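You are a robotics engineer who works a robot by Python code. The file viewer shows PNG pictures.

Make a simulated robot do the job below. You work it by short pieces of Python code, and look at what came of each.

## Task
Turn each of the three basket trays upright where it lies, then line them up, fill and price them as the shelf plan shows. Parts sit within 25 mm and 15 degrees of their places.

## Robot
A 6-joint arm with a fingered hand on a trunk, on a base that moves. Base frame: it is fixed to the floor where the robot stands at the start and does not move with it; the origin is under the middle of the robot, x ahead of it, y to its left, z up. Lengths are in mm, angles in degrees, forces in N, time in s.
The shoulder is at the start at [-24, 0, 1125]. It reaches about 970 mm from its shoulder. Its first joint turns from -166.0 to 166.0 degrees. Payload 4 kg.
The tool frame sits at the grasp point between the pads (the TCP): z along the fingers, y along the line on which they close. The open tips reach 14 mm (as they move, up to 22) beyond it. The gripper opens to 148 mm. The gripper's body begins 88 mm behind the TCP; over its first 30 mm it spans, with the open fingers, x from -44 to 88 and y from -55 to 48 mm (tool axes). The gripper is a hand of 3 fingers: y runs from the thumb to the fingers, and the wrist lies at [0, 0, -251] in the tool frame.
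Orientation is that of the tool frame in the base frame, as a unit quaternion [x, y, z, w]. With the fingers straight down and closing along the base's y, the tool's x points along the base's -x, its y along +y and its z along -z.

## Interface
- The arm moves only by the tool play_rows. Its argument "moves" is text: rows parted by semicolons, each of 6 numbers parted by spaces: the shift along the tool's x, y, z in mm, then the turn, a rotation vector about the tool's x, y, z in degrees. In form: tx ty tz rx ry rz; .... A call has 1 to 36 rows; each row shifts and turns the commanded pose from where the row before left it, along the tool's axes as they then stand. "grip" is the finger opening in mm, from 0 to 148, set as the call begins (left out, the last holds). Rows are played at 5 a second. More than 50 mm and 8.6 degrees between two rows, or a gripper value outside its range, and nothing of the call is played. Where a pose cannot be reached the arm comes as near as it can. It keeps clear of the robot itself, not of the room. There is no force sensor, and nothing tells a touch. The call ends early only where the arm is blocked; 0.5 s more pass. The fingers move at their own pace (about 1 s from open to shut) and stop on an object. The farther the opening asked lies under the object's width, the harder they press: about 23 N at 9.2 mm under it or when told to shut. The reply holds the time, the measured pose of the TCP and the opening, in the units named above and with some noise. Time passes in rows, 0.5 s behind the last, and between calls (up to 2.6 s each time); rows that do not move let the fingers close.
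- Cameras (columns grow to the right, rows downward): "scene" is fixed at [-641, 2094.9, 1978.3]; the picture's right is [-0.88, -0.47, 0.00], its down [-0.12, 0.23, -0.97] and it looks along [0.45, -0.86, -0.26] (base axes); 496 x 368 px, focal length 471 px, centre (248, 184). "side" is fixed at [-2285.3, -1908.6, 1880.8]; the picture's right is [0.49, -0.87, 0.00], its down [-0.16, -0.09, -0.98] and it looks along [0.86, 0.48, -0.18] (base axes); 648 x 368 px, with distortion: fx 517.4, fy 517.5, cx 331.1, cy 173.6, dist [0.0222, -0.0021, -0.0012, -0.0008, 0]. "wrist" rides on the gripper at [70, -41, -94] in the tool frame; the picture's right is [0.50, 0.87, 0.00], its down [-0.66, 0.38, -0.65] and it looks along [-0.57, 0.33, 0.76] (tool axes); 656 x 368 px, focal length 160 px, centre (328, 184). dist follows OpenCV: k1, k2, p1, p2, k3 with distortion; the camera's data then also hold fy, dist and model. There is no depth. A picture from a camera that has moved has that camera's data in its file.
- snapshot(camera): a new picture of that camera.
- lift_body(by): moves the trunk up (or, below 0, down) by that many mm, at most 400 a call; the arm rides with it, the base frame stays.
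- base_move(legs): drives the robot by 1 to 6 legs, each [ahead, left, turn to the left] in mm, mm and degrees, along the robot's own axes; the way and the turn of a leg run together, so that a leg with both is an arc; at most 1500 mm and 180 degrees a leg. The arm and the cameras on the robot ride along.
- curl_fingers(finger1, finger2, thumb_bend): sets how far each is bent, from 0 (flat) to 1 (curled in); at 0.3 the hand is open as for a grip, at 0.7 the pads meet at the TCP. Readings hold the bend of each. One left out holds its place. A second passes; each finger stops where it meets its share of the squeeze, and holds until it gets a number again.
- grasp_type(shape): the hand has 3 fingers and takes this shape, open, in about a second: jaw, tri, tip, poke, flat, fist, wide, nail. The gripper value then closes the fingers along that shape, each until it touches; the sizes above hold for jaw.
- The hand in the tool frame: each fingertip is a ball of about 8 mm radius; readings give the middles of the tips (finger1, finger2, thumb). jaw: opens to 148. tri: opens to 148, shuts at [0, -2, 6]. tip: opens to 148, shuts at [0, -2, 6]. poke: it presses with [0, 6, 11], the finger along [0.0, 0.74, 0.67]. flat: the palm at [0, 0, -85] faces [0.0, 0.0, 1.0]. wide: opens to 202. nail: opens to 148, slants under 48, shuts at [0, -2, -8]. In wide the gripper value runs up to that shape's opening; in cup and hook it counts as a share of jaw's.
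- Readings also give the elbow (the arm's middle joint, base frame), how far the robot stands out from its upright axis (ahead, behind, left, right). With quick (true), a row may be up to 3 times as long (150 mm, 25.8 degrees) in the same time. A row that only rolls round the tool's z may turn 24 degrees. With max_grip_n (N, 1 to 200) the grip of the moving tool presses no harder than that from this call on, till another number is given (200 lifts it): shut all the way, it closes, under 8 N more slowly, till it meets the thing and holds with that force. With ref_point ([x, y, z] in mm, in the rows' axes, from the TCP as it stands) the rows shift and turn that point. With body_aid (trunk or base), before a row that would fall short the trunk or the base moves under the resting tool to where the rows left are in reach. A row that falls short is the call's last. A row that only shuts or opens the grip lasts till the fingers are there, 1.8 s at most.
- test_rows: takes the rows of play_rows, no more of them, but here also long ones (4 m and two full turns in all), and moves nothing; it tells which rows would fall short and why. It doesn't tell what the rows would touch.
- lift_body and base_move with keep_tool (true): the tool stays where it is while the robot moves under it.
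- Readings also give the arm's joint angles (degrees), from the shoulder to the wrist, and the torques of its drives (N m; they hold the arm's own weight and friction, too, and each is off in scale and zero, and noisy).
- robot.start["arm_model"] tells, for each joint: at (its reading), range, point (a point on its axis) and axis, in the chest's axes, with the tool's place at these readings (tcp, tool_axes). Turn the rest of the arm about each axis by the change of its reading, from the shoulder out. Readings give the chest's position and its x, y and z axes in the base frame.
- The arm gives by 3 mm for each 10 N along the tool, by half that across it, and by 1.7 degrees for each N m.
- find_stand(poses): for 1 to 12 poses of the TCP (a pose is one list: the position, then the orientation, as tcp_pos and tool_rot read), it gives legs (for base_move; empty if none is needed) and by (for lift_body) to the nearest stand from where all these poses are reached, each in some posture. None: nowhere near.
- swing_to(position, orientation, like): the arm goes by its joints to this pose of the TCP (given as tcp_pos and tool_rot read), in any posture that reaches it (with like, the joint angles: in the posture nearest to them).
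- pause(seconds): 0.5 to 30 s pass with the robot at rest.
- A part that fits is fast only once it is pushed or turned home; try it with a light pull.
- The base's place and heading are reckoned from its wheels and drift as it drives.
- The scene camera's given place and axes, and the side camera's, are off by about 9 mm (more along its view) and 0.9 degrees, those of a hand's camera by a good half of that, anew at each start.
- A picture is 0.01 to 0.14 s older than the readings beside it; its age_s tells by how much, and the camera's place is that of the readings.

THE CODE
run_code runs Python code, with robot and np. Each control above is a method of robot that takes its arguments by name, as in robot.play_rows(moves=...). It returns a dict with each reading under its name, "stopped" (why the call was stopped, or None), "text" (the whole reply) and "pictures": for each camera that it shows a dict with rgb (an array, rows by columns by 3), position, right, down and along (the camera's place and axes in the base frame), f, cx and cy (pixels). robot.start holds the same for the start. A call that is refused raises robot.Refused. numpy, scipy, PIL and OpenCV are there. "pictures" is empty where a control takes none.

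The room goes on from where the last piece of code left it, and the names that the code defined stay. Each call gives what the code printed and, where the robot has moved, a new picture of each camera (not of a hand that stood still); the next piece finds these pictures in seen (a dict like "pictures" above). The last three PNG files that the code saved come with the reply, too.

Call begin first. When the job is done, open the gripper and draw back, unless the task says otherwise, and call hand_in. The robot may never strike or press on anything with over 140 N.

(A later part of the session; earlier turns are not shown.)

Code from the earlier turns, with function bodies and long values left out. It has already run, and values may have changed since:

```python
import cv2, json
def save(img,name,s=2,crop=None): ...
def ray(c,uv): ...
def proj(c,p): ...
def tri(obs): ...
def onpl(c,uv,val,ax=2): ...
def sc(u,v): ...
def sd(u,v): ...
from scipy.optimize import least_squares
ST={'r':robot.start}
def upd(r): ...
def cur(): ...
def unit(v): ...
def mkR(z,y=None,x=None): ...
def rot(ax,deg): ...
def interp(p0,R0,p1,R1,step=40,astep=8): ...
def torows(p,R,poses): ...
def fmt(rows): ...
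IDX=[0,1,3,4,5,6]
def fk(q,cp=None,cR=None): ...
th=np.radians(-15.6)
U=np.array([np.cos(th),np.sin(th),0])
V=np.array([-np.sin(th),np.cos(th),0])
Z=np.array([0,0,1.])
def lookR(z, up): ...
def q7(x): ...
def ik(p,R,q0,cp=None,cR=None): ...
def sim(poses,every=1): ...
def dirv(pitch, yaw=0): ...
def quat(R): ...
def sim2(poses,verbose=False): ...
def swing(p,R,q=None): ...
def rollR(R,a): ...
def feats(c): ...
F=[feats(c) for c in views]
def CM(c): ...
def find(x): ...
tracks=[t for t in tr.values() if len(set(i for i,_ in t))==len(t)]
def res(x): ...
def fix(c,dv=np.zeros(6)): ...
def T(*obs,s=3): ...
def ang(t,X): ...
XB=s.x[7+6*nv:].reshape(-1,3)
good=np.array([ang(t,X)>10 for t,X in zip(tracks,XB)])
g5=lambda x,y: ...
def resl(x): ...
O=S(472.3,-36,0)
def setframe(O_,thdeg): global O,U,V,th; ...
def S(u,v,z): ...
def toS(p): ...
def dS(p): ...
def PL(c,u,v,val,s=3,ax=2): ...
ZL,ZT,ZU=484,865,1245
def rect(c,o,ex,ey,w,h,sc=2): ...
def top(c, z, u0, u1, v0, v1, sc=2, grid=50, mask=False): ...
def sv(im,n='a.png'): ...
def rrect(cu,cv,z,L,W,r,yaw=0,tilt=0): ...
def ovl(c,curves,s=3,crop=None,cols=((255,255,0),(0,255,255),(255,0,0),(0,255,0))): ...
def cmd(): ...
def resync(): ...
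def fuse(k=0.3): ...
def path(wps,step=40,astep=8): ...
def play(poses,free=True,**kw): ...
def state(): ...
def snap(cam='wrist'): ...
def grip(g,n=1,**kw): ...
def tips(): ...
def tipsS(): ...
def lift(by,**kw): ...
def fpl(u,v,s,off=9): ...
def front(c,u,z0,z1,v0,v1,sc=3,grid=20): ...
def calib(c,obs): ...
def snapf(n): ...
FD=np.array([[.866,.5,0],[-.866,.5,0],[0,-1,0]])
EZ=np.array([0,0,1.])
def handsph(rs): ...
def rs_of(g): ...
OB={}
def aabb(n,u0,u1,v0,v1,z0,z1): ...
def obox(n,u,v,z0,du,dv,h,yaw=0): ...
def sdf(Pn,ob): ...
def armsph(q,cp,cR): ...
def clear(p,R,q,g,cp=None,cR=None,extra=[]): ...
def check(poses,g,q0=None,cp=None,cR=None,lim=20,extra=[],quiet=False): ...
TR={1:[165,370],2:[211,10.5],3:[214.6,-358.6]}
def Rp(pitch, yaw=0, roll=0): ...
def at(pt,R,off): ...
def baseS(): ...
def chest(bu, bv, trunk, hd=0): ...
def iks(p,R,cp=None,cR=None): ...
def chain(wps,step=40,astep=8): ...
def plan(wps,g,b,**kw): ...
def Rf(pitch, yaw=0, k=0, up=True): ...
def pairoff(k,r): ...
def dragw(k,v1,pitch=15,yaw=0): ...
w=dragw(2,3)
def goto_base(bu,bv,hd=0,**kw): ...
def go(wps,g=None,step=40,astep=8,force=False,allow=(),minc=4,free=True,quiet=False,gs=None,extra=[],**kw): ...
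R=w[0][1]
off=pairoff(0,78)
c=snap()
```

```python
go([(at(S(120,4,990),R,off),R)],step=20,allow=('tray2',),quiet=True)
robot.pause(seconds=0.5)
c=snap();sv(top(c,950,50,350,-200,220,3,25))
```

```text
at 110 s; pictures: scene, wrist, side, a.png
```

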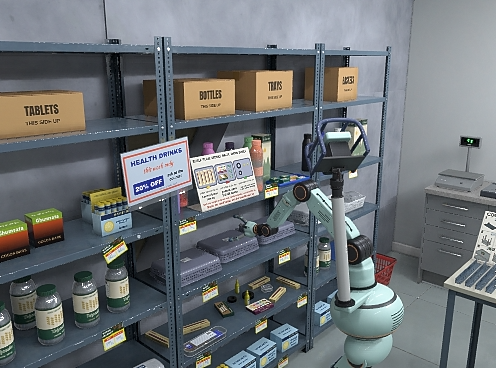

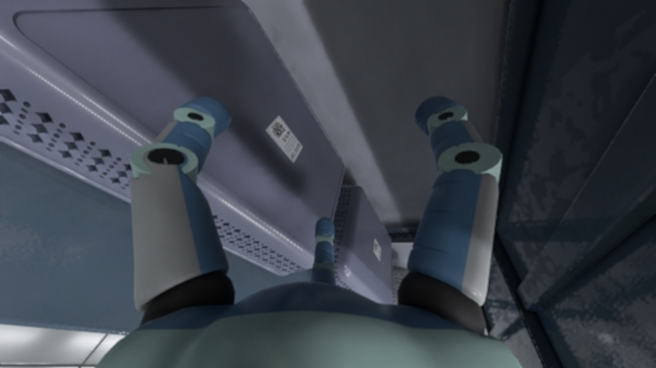

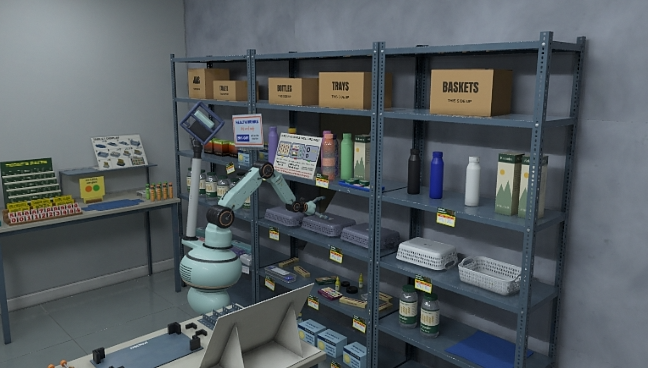

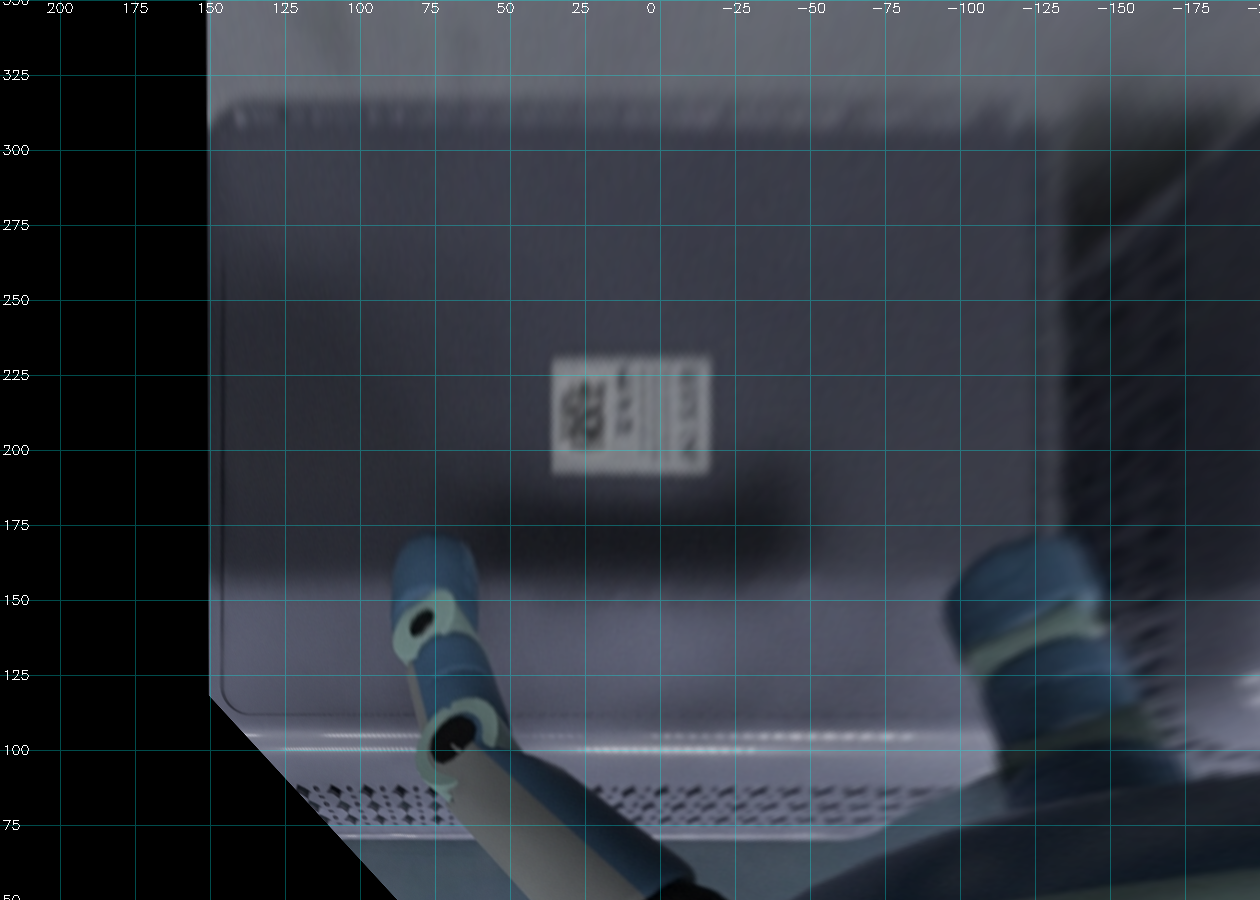

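```python
def tq(): return np.array(ST['r']['joint torques'])[IDX]
go([(at(S(286,10,990),R,off),R),(at(S(286,10,966),R,off),R)],step=30,allow=('tray2',));t0=tq()
for z in (956,950,945,942):
    go([(at(S(286,10,z),R,off),R)],step=15,allow=('tray2',),free=False,quiet=True)
    print(z,dS(cur()[0]-cmd()[0]),tipsS()[1:,2],tq()-t0)
    if (tq()-t0)[4]>2.2: break
```

```text
chk n=7 err 0.0 dq 13 q4 44..98 q5 1..4 q6 -40..-11 q7 56..59 {'tray2': '9 tip3@6'}
956 [-1.6 -0.1 -1.1] [954.7 955.5] [-0.3  0.6  0.6  0.4  0.2 -0.2]
950 [-1.9 -0.8 -0.3] [949.2 950.5] [ 0.2  2.9  1.7 -0.   0.8 -0.1]
945 [-1.4 -0.5  3.9] [950.2 950.1] [ 0.2  8.3  4.6 -0.2  2.3 -0.3]
at 114 s; pictures: scene, wrist, side
```

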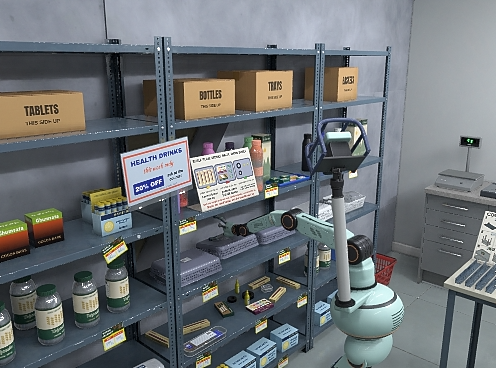

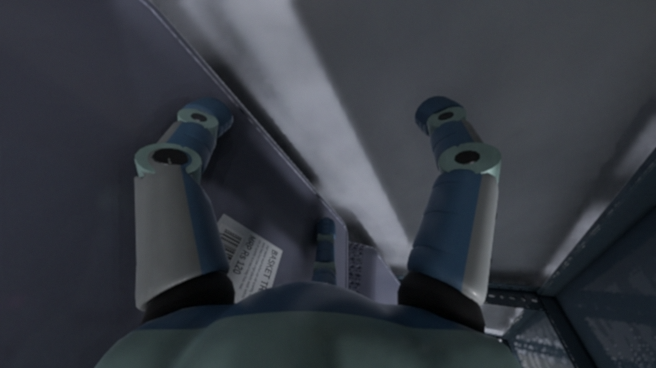

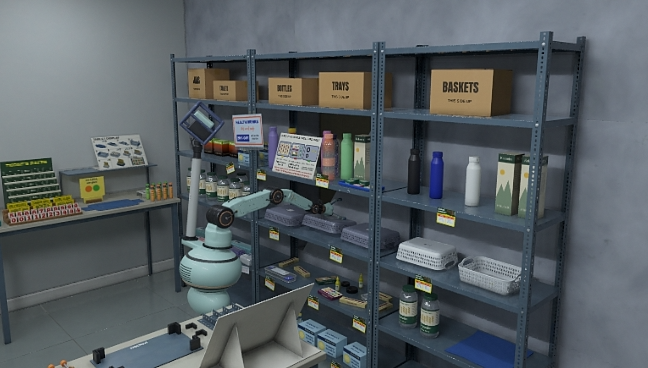

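```python
c0=snap()
go([(at(S(236,6,945),R,off),R)],step=10,allow=('tray2',),free=False,quiet=True)
print(dS(cur()[0]-cmd()[0]),tipsS()[1:,2],tq()-t0)
c=snap();save(np.hstack([c0['rgb'],c['rgb']]),'a.png',1.5)
```

```text
[ 0.7 -0.3  4.5] [949.8 949.7] [ 0.3 11.8  7.   0.   3.  -0.3]
at 116 s; pictures: scene, wrist, side, a.png
```

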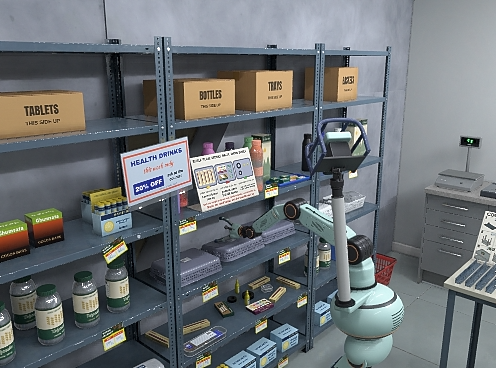

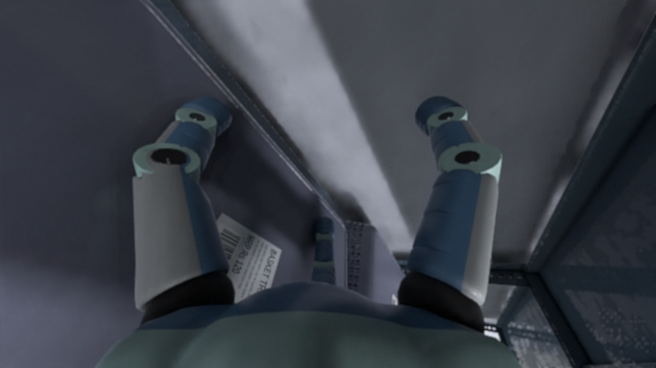

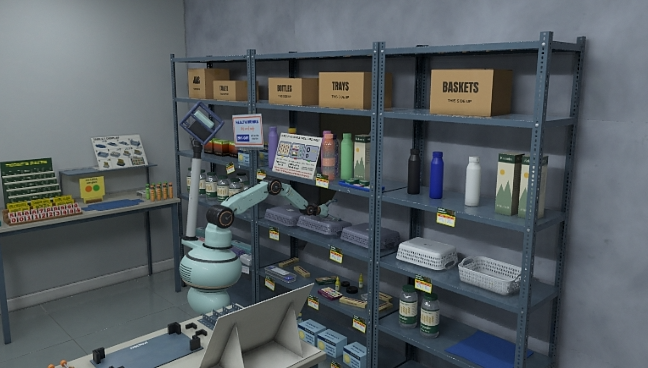

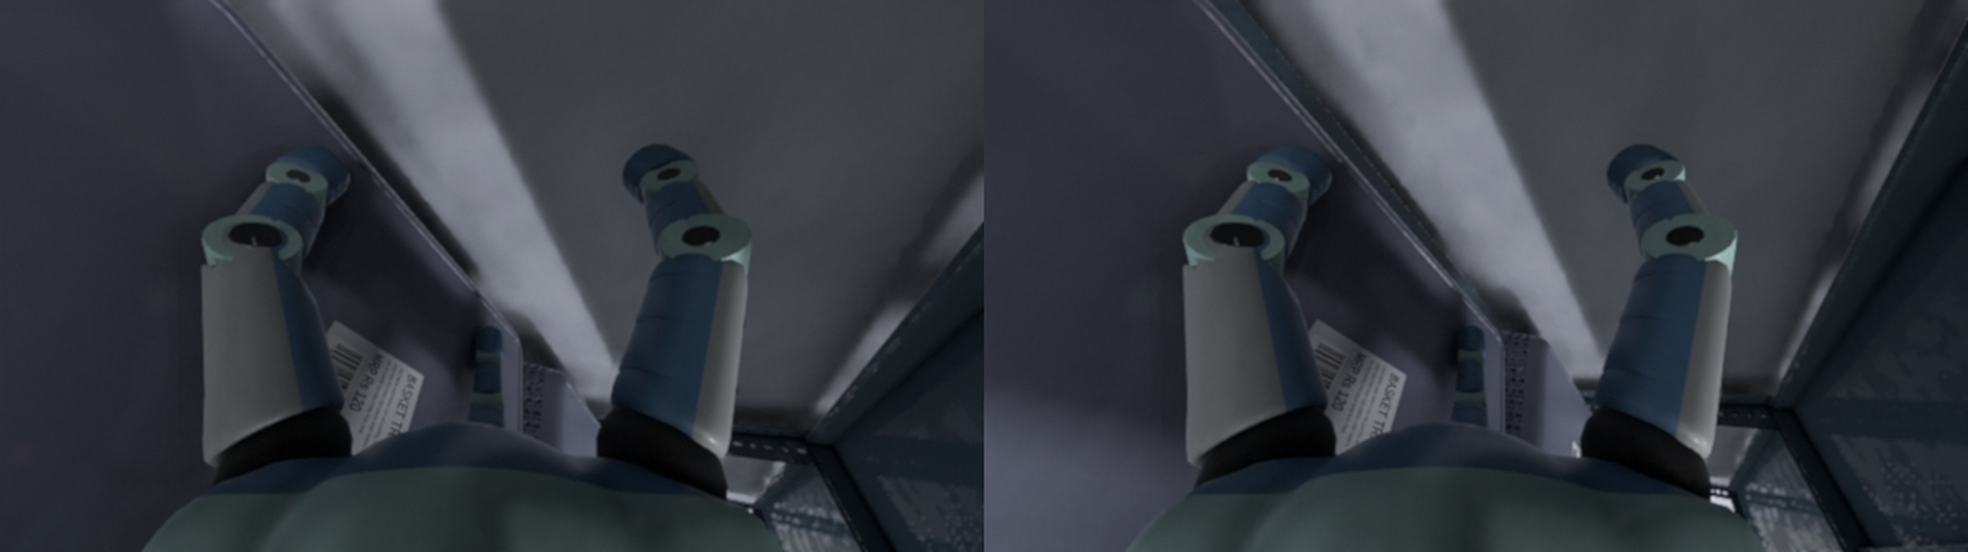

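```python
go([(at(S(150,3,945),R,off),R)],step=12,allow=('tray2',),free=False,quiet=True)
go([(at(S(145,3,965),R,off),R)],step=4,allow=('tray2',),free=False,quiet=True)
obox('tray2',72,3,ZT,255,330,86)
go([(at(S(120,3,1000),R,off),R),(at(S(0,3,1020),R,off),R)],step=30,allow=('tray2',))
robot.pause(seconds=0.5)
c=snap();sv(top(c,950,-100,250,-200,220,3,25))
```

```text
chk n=7 err 0.0 dq 5 q4 92..124 q5 -0..0 q6 -50..-39 q7 60..60 {}
at 121 s; pictures: scene, wrist, side, a.png
```

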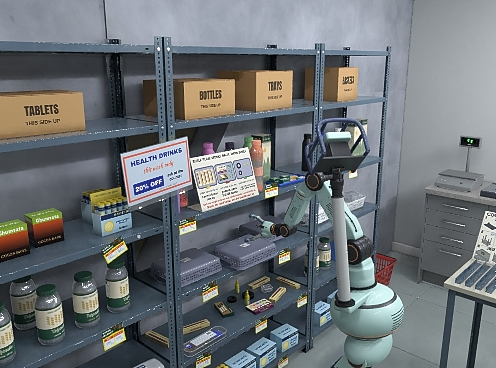

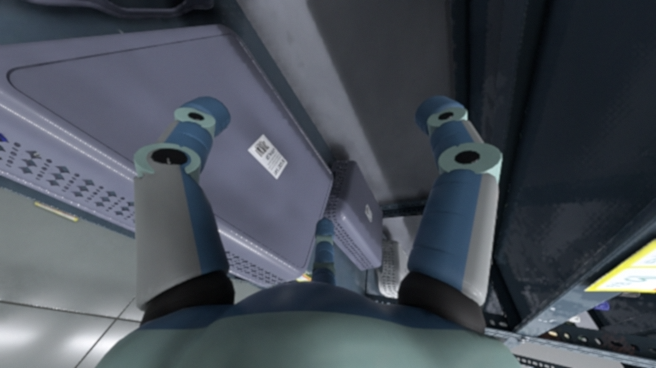

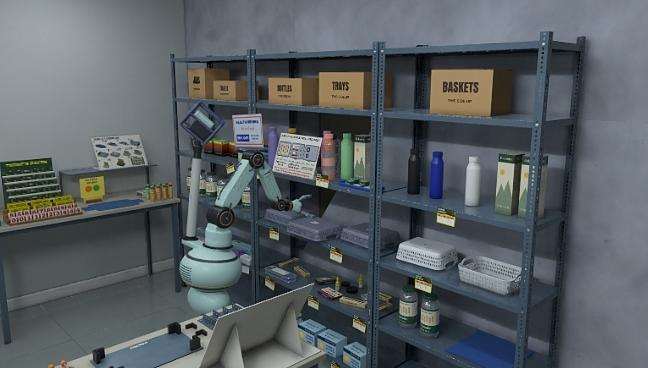

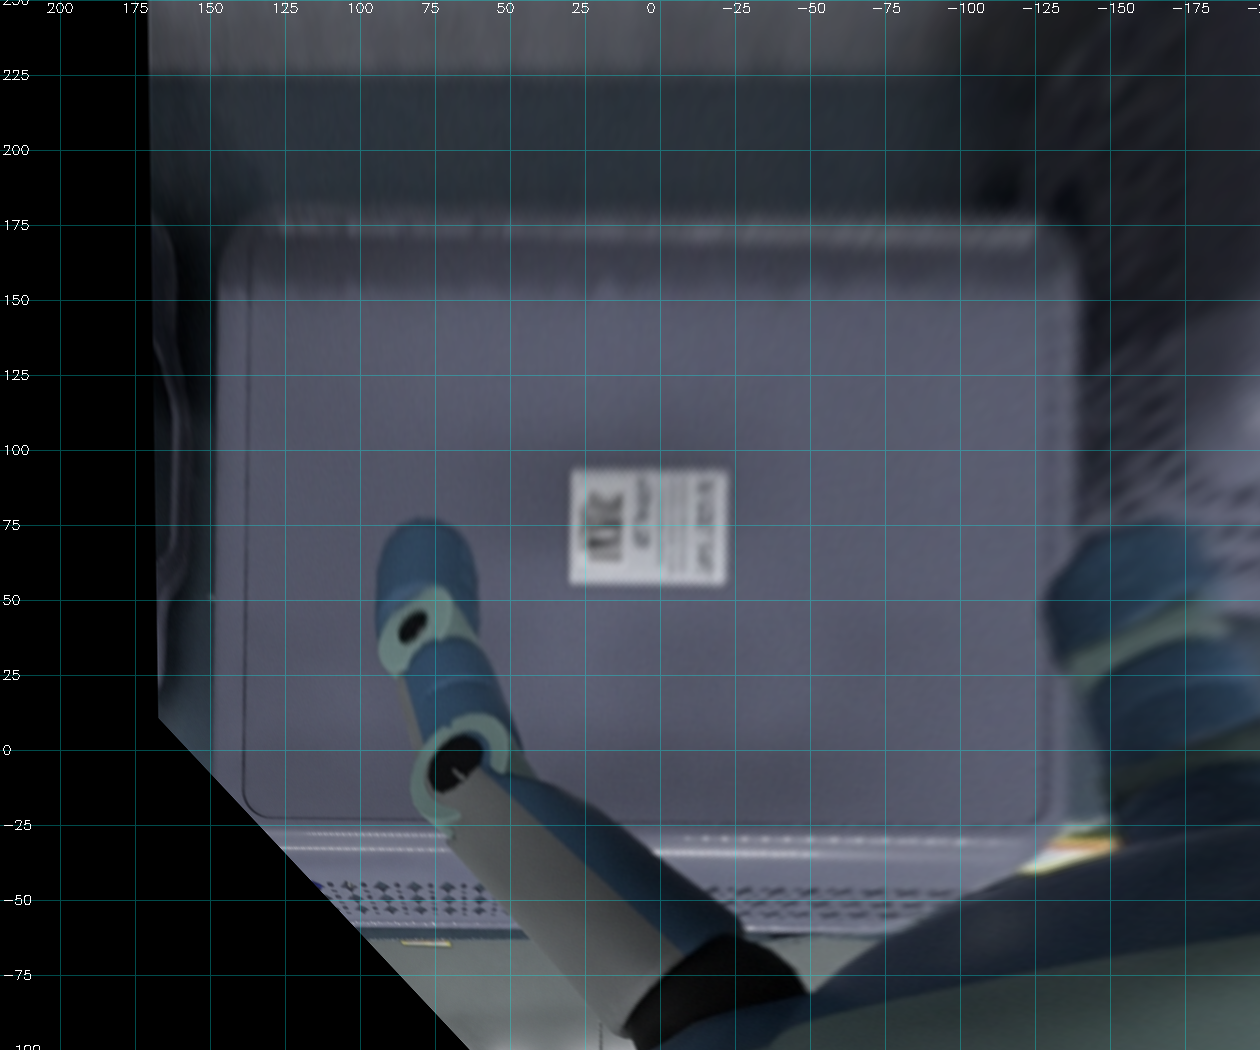

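```python
TR[2]=[74,4];obox('tray2',74,4,ZT,255,330,86)
goto_base(-590,200)
def label(c,u,v,z=950):
    im=top(c,z,u-50,u+50,v-60,v+60,3,0);g=cv2.cvtColor(im,cv2.COLOR_RGB2GRAY)
    m=(g>np.median(g)*1.25+5).astype(np.uint8);m=cv2.morphologyEx(m,cv2.MORPH_CLOSE,np.ones((15,15),np.uint8))
    cs,_=cv2.findContours(m,cv2.RETR_EXTERNAL,cv2.CHAIN_APPROX_NONE);cn=max(cs,key=cv2.contourArea);(x,y),(a,b),an=cv2.minAreaRect(cn)
    return np.array([u+50-y/3,v+60-x/3,a/3,b/3,an])
def hover(k):
    u,v=TR[k];R=Rf(15,0,0);off=pairoff(0,78)
    go([(at(S(0,v,1020),R,off),R),(at(S(u-70,v,1010),R,off),R)],g=140)
    c=snap();print('label',label(c,u,v));return c
c=hover(1);sv(top(c,950,0,350,150,580,3,25))
```

```text
base [-586.4  205.3    0.6]
chk n=8 err 0.0 dq 6 q4 105..125 q5 -0..30 q6 -54..-45 q7 42..60 {}
label [146.3 370.2  62.  119.7  90. ]
at 126 s; pictures: scene, wrist, side, a.png
```

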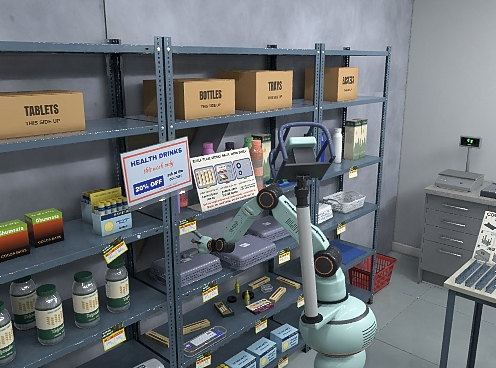

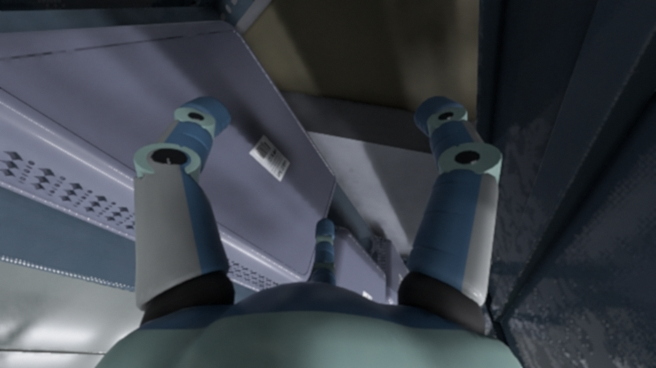

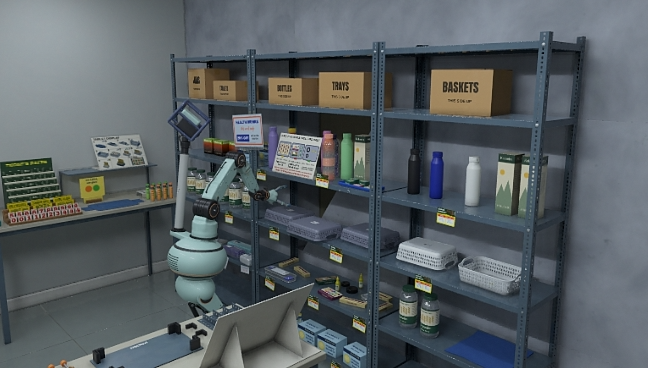

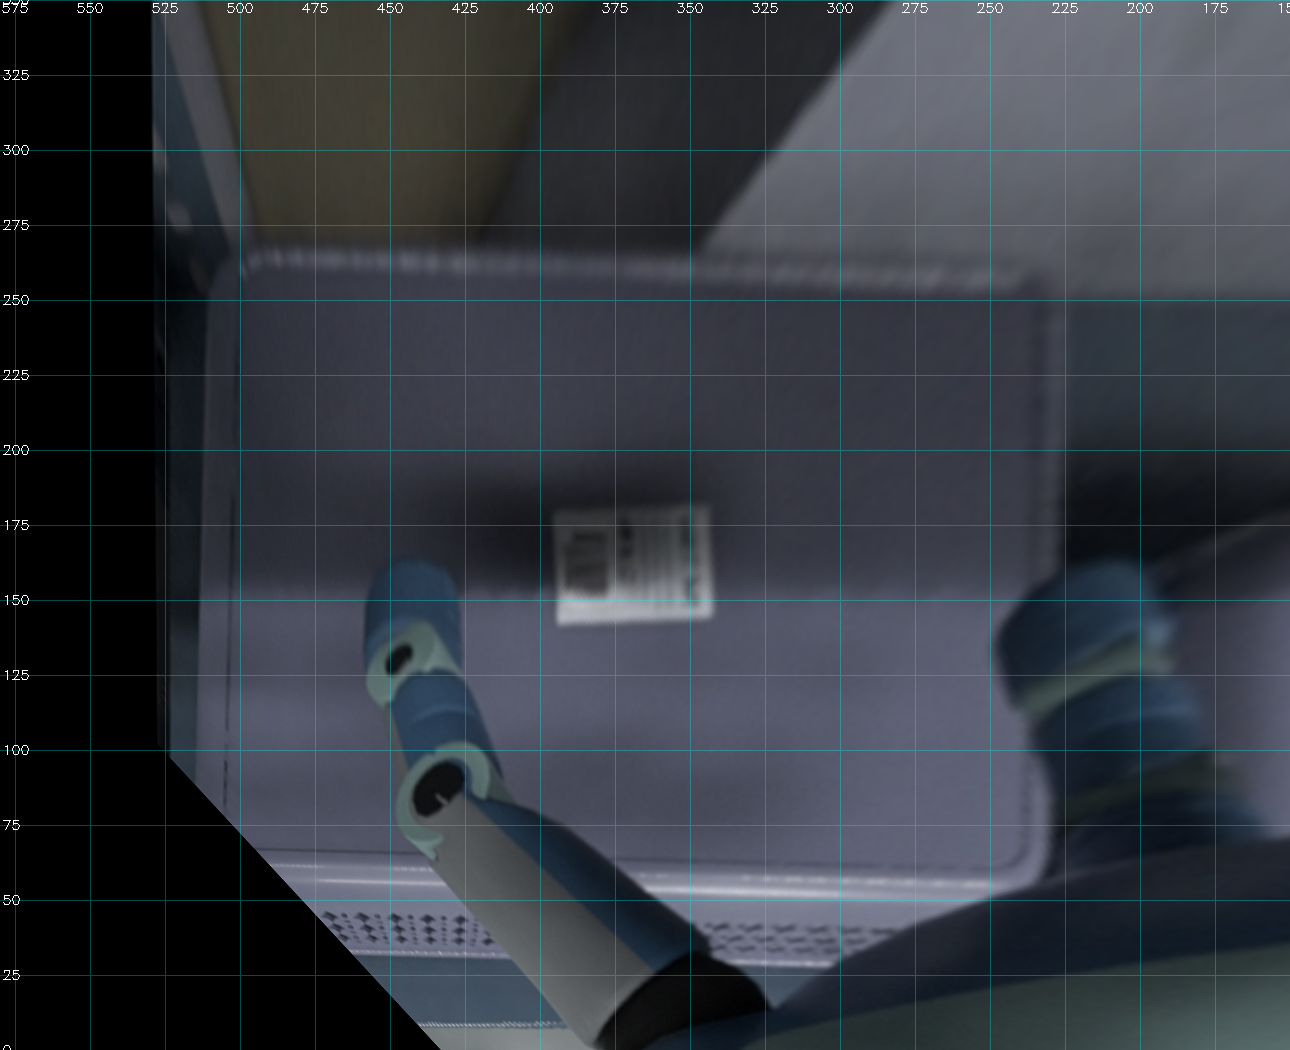

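```python
def drag(k,v1,yaw0=0):
    u,v=TR[k];R0=Rf(15,yaw0,0);R=Rf(15,0,0);off=pairoff(0,78);al=('tray%d'%k,)
    go([(at(S(u+75,v,990),R0,off),R0),(at(S(u+75,v,966),R0,off),R0)],step=30,allow=al);t0=tq()
    go([(at(S(u+75,v,945),R0,off),R0)],step=7,allow=al,free=False,quiet=True);print(tq()-t0)
    go([(at(S(u+55,v1,945),R,off),R),(at(S(150,v1,945),R,off),R)],step=10,allow=al,free=False,quiet=True);print(tq()-t0)
    go([(at(S(145,v1,965),R,off),R)],step=4,allow=al,free=False,quiet=True)
    TR[k]=[74,v1];obox('tray%d'%k,74,v1,ZT,255,330,86)
    go([(at(S(120,v1,1000),R,off),R),(at(S(0,v1,1020),R,off),R)],step=30,allow=al)
    robot.pause(seconds=0.5)
    c=snap();sv(top(c,950,-100,250,v1-200,v1+220,2,25))
TR[1]=[162,369];drag(1,350,-1.5)
```

```text
chk n=6 err 0.0 dq 9 q4 68..105 q5 28..38 q6 -44..-29 q7 28..42 {'tray1': '9 tip2@5'}
[ 0.   8.1  4.7  0.5  2.  -0.3]
[-0.6 13.8  8.4  1.   3.5 -0. ]
chk n=7 err 0.0 dq 5 q4 95..124 q5 23..27 q6 -54..-43 q7 44..46 {}
at 136 s; pictures: scene, wrist, side, a.png
```

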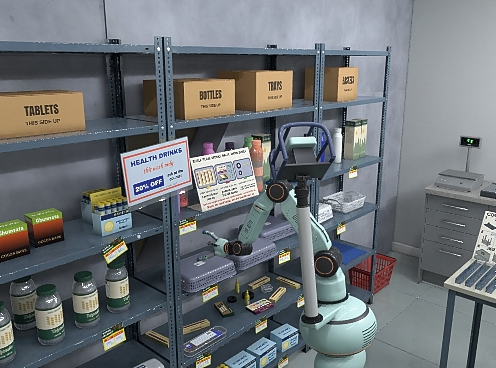

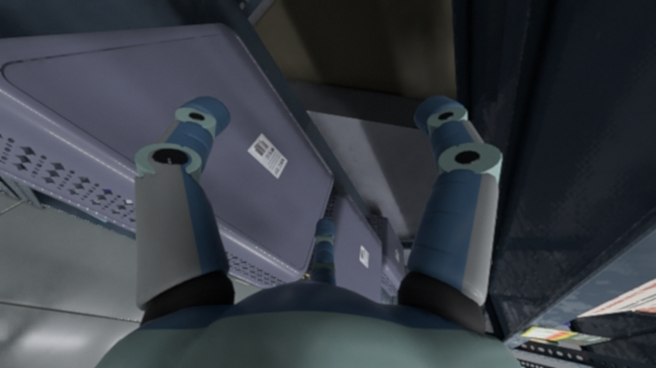

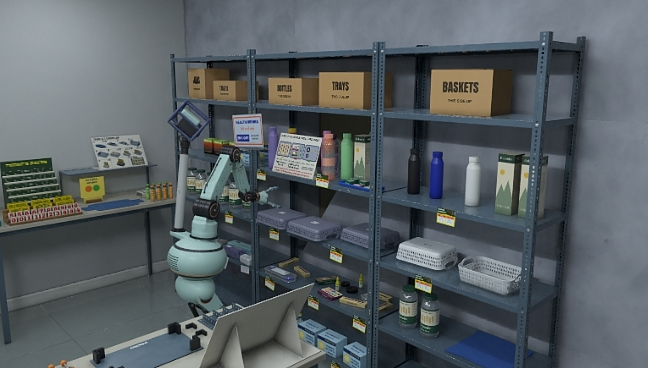

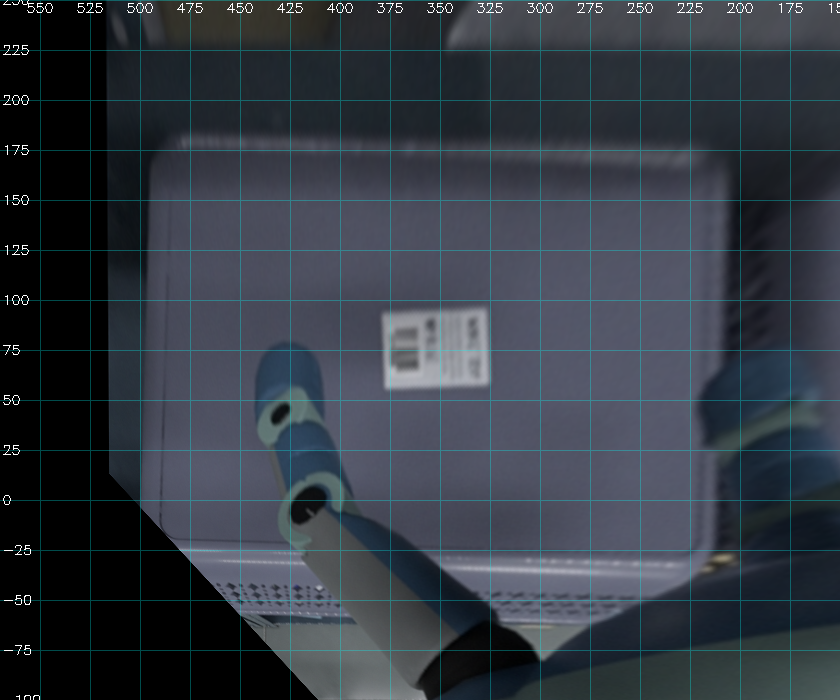

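```python
TR[1]=[76,352];obox('tray1',76,352,ZT,255,330,86,-1.7)
goto_base(-565,-185)
c=hover(3);sv(top(c,950,0,350,-570,-150,2,25))
```

```text
base [-568.7 -191.4    0.5]
chk n=12 err 0.0 dq 8 q4 99..132 q5 -31..26 q6 -56..-42 q7 47..79 {}
label [ 205.8 -362.5   20.1   53.6   86.1]
at 142 s; pictures: scene, wrist, side, a.png
```

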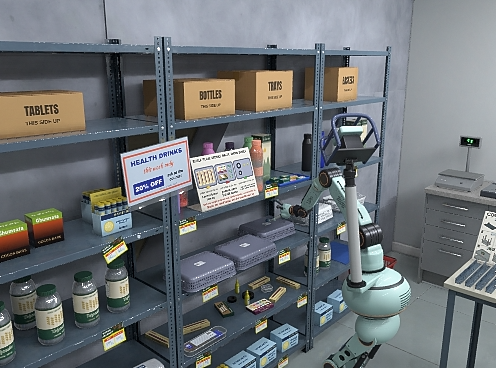

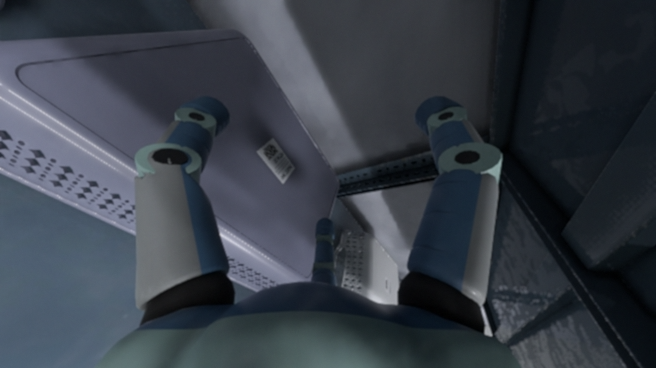

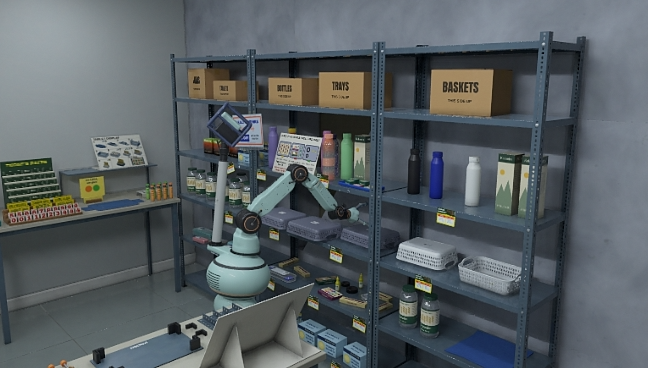

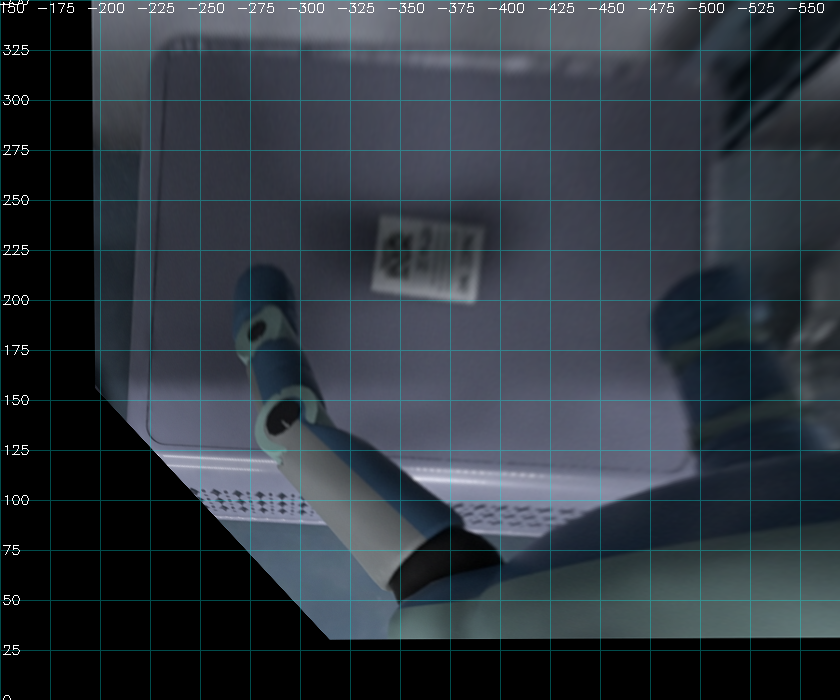

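```python
TR[3]=[221,-366];drag(3,-348,-4)
```

```text
chk n=7 err 0.0 dq 9 q4 56..99 q5 -30..-26 q6 -41..-19 q7 80..88 {'tray3': '9 tip3@6'}
[ 0.1  7.3  2.8 -0.6  1.6 -0.2]
[ 0.2 12.9  5.8 -0.4  2.3 -0.1]
chk n=7 err 0.0 dq 5 q4 100..128 q5 -29..-24 q6 -56..-45 q7 74..76 {}
at 153 s; pictures: scene, wrist, side, a.png
```

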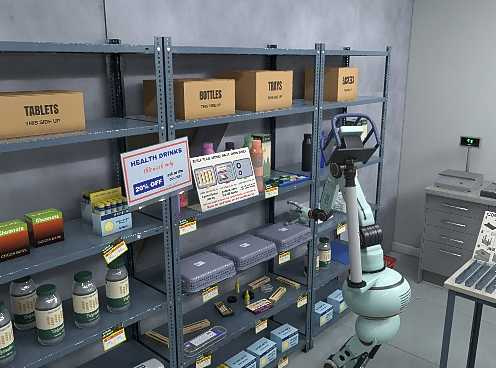

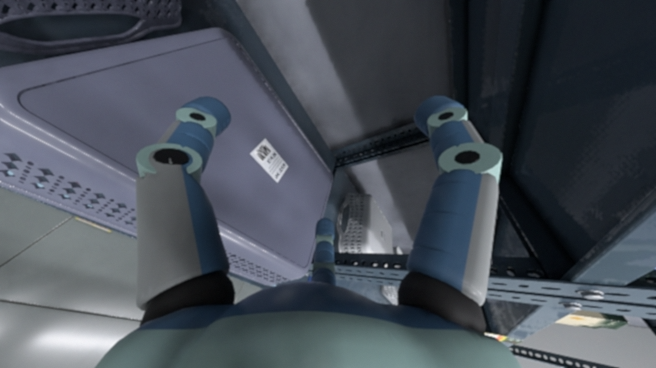

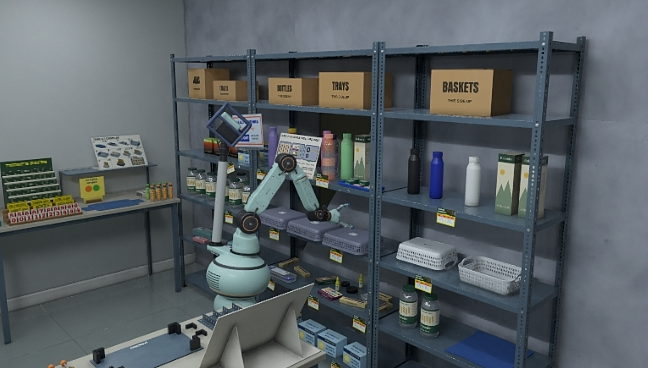

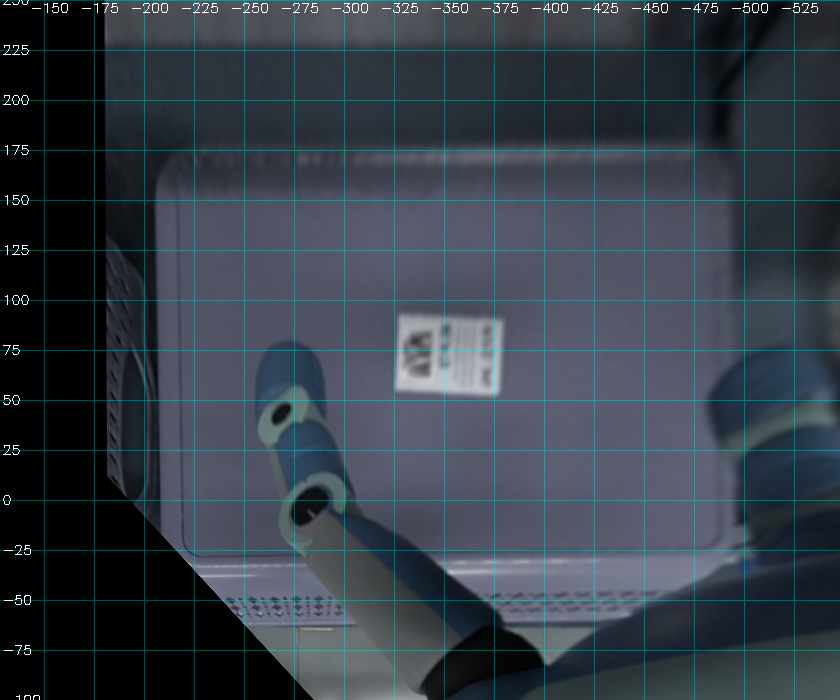

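```python
TR[3]=[73,-352];obox('tray3',73,-352,ZT,255,330,86,0.5)
TH=14
def trayframe(u,v,yaw=0,flip=0,dz=0):
    # origin: centre, mid height; columns: depth, left, up (as it lay upside down)
    Rm=np.stack([dirv(0,yaw),dirv(0,yaw+90),Z],1)@rot([1,0,0],flip)
    return S(u,v,ZT+43+dz),Rm
Rg=np.stack([U,V,Z],1).T@Rf(TH,0,2,False)
pg=np.array([-127.5+3,0,879-ZT-43])-Rg@np.array([0,-55,-5.])
def gp(u,v,yaw=0,flip=0,dz=0,back=0):
    o,Rm=trayframe(u,v,yaw,flip,dz);R=Rm@Rg;return o+Rm@pg-R[:,2]*back,R
tsp=[(Rg.T@(np.array([a,b,c_])-pg),3,'held') for a in (-125,0,125) for b in (-162,0,162) for c_ in (-40,40)]
def flipw(k,v1,sg,vm):
    u,v=TR[k]
    return [gp(u,v,back=90),gp(u,v),gp(u,v,dz=25),gp(-190,v,dz=25)]+[gp(-190,vm,0,sg*a,25) for a in (0,45,90,135,180)]+[gp(-190,v1,0,sg*180,25),gp(69,v1,0,sg*180,25),gp(69,v1,0,sg*180,0),gp(69,v1,0,sg*180,0,90)]
for k,v1,b in ((2,2,(-850,-100,275)),(2,2,(-850,-100,150)),(3,-345,(-850,-130,150)),(1,347,(-850,150,150))):
    sv_=OB.pop('tray%d'%k)
    for sg in (1,-1):
        print(k,b,sg);plan(flipw(k,v1,sg,TR[k][1]),104,b,extra=tsp)
    OB['tray%d'%k]=sv_
```

```text
2 (-850, -100, 275) 1
chk n=49 err 41.0 dq 11 q4 55..132 q5 -11..17 q6 -114..-37 q7 -12..172 {'bT': '-16 held@48', 'tray1': '14 held@3'}
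2 (-850, -100, 275) -1
chk n=49 err 62.7 dq 12 q4 56..131 q5 -1..41 q6 -115..-37 q7 -172..-3 {'bT': '-16 held@48', 'tray1': '14 held@3'}
2 (-850, -100, 150) 1
chk n=49 err 28.8 dq 10 q4 73..138 q5 -11..22 q6 -107..-28 q7 -19..172 {'bT': '-16 held@48', 'tray1': '14 held@3'}
2 (-850, -100, 150) -1
chk n=49 err 65.5 dq 10 q4 74..135 q5 -2..43 q6 -111..-28 q7 -172..-11 {'bT': '-16 held@48', 'tray1': '14 held@3'}
3 (-850, -130, 150) 1
chk n=49 err 97.5 dq 11 q4 69..126 q5 -57..-1 q6 -109..-30 q7 22..172 {'bT': '-16 held@48', 'postR': '18 held@5', 'tagTR': '12 tip2@45', 'tray2': '19 held@40'}
3 (-850, -130, 150) -1
chk n=49 err 2.9 dq 11 q4 64..132 q5 -46..-8 q6 -102..-30 q7 -172..41 {'bT': '-16 held@48', 'postR': '18 held@5', 'tagTR': '12 tip2@45', 'tray2': '19 held@42'}
1 (-850, 150, 150) 1
chk n=49 err 7.9 dq 11 q4 66..134 q5 5..42 q6 -103..-29 q7 -37..172 {'bT': '-16 held@48', 'postL': '18 held@1', 'tagTL': '4 held@47', 'tray2': '13 held@38'}
1 (-850, 150, 150) -1
chk n=49 err 92.3 dq 11 q4 70..128 q5 0..55 q6 -109..-29 q7 -172..-20 {'bT': '-16 held@48', 'postL': '18 held@1', 'tagTL': '4 held@47', 'tray2': '13 held@38'}
at 153 s; pictures: none, as the robot has not moved
```

```python
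Rg=np.stack([U,V,Z],1).T@Rf(TH,0,0,False)
pg=np.array([-127.5+3,0,879-ZT-43])-Rg@(unit(FD[0])*55-5*EZ)
tsp=[(Rg.T@(np.array([a,b,c_])-pg),3,'held') for a in (-125,0,125) for b in (-162,0,162) for c_ in (-40,40)]
for k,v1,b in ((2,2,(-850,-100,175)),(3,-345,(-850,-100,175)),(1,347,(-850,150,175))):
    sv_=OB.pop('tray%d'%k)
    print(k,b);plan(flipw(k,v1,1,TR[k][1]),104,b,extra=tsp)
    OB['tray%d'%k]=sv_
goto_base(-850,-100)
lift(-100);state()
```

```text
2 (-850, -100, 175)
chk n=49 err 0.0 dq 10 q4 71..137 q5 -11..20 q6 -109..-30 q7 -137..59 {'bT': '-16 held@48', 'tray1': '14 held@3'}
3 (-850, -100, 175)
chk n=49 err 0.0 dq 12 q4 57..122 q5 -59..-22 q6 -102..-31 q7 -98..79 {'bT': '-16 held@48', 'postR': '18 held@5', 'tagTR': '12 tip3@45', 'tray2': '19 held@47'}
1 (-850, 150, 175)
chk n=49 err 0.0 dq 11 q4 63..133 q5 5..40 q6 -105..-30 q7 -154..55 {'bT': '-16 held@48', 'postL': '18 held@1', 'tagTL': '4 held@47', 'tray2': '13 held@42'}
base [-853.1  -95.7    0.1]
t 157.0 tcpS [-285.4 -251.6  960.9] z [0.97, -0.01, -0.26] y [0.13, -0.87, 0.48] gap 140.5 q [ 23.4  20.2 126.1 -28.2 -55.   75.1] trunk -172.0
at 157 s; pictures: scene, wrist, side
```

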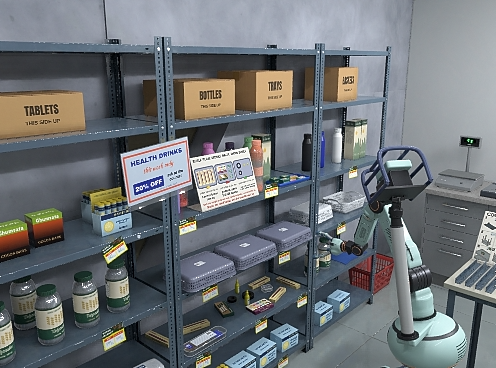

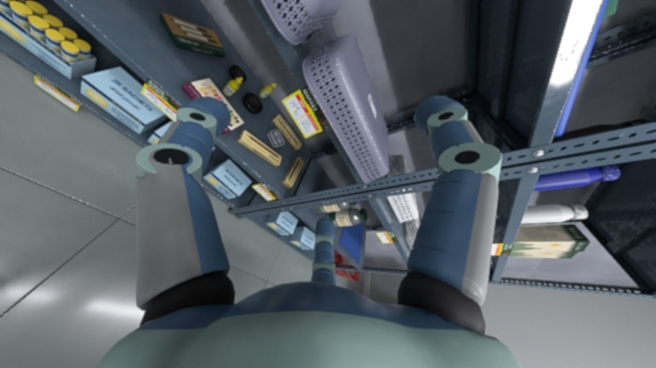

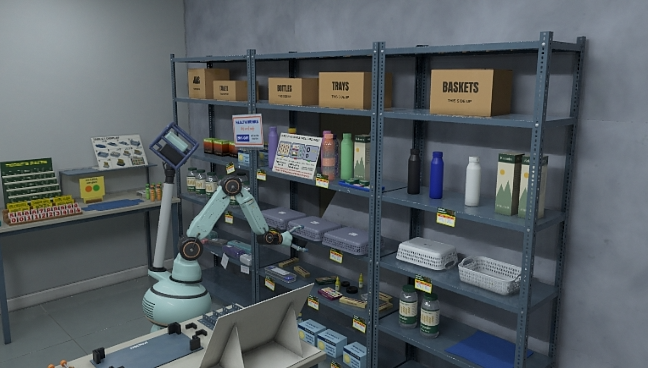

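```python
MAPX=[];MAPD=[]
for t,X,gd in zip(tracks,XB,good):
    if gd:
        for i,a in t: MAPX.append(toS(X));MAPD.append(F[i][1][a])
MAPX=np.array(MAPX);MAPD=np.array(MAPD)
def reloc(cs,apply=True,gate=6):
    ob=[]
    for c in cs:
        k,d=feats(c);Pw=O+MAPX@np.stack([U,V,Z]);uv=proj(c,Pw);vis=((Pw-c['position'])@c['along']>50)
        for a,de in zip(k,d):
            j=np.where(vis&(np.abs(uv-a).max(1)<gate))[0]
            if len(j):
                dd=np.linalg.norm(MAPD[j]-de,axis=1)
                if dd.min()<230: ob.append((c,a,MAPX[j[dd.argmin()]]))
    def f(x):
        a=th+np.radians(x[2]);U2=np.array([np.cos(a),np.sin(a),0]);V2=np.array([-np.sin(a),np.cos(a),0]);O2=O+x[0]*U+x[1]*V
        return np.r_[np.concatenate([proj(c,O2+X[0]*U2+X[1]*V2+(X[2]+x[3])*Z)[0]-a_ for c,a_,X in ob])/0.4,x[3]/1.5,x[2]/0.5]
    if len(ob)<8: print('few',len(ob));return
    s_=least_squares(f,np.zeros(4),loss='cauchy');e=np.abs(s_.fun[:-2]).reshape(-1,2).max(1)
    print('reloc n',len(ob),'inl',(e<2).sum(),np.round(s_.x,2).tolist())
    if apply: setframe(O+s_.x[0]*U+s_.x[1]*V,np.degrees(th)+s_.x[2])
    return s_.x
go([(S(-200,-100,930),lookR(dirv(15,0),Z))],g=148);c1=snap()
go([(S(-200,50,880),lookR(dirv(15,0),Z))]);c2=snap()
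reloc([c1],False);reloc([c2],False)
```

```text
chk n=8 err 0.0 dq 6 q4 115..126 q5 -28..-1 q6 -55..-49 q7 75..121 {}
chk n=4 err 0.0 dq 6 q4 110..115 q5 -0..22 q6 -54..-49 q7 108..121 {}
reloc n 73 inl 49 [-1.56, -5.33, -0.5, -0.95]
reloc n 72 inl 50 [-2.91, -7.34, -0.35, 0.09]
at 160 s; pictures: scene, wrist, side
```

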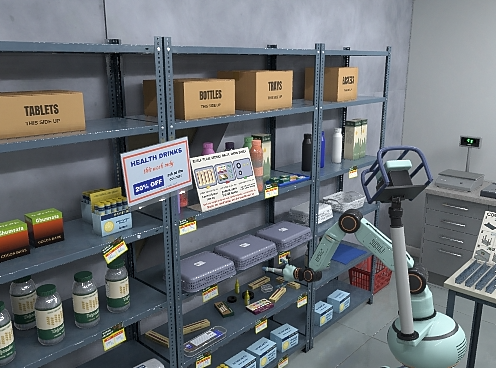

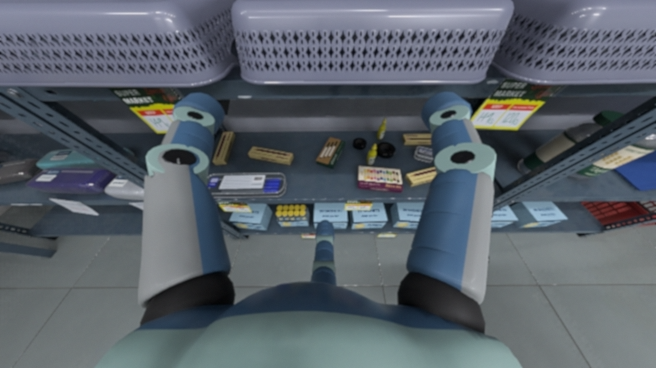

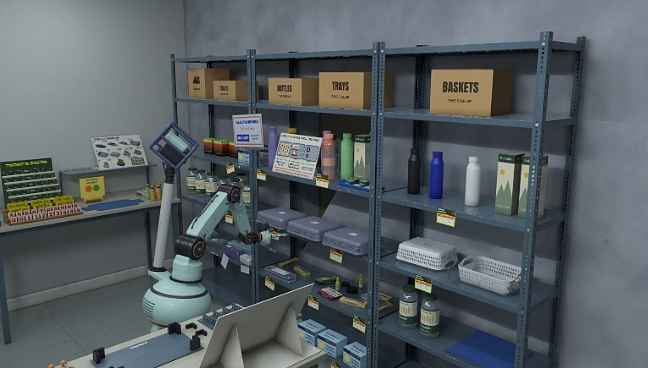

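```python
reloc([c1,c2])
go([(S(-170,130,830),lookR(dirv(-12,0),Z))]);c3=snap()
go([(S(-150,0,930),lookR(dirv(5,0),Z))]);c4=snap()
print(toS(c3['position']),toS(c4['position']))
cv_=[]
for k,yw in ((1,-1.7),(2,0),(3,0.5)):
    u,v=TR[k];cv_+=[rrect(u,v,879,330,255,40,yw),rrect(u,v,951,273,200,15,yw)]
sv(np.vstack([ovl(c,cv_,3,(0,0,656,220),cols=((255,255,0),(0,255,255))) for c in (c3,c4)]))
```

```text
reloc n 145 inl 95 [-2.41, -6.37, -0.41, -0.3]
chk n=4 err 0.0 dq 10 q4 86..110 q5 22..23 q6 -85..-54 q7 108..110 {}
chk n=5 err 0.0 dq 7 q4 86..104 q5 13..22 q6 -85..-59 q7 109..113 {}
[-276.1  123.8  882.6] [-235.7   -5.8 1010.5]
at 163 s; pictures: scene, wrist, side, a.png
```

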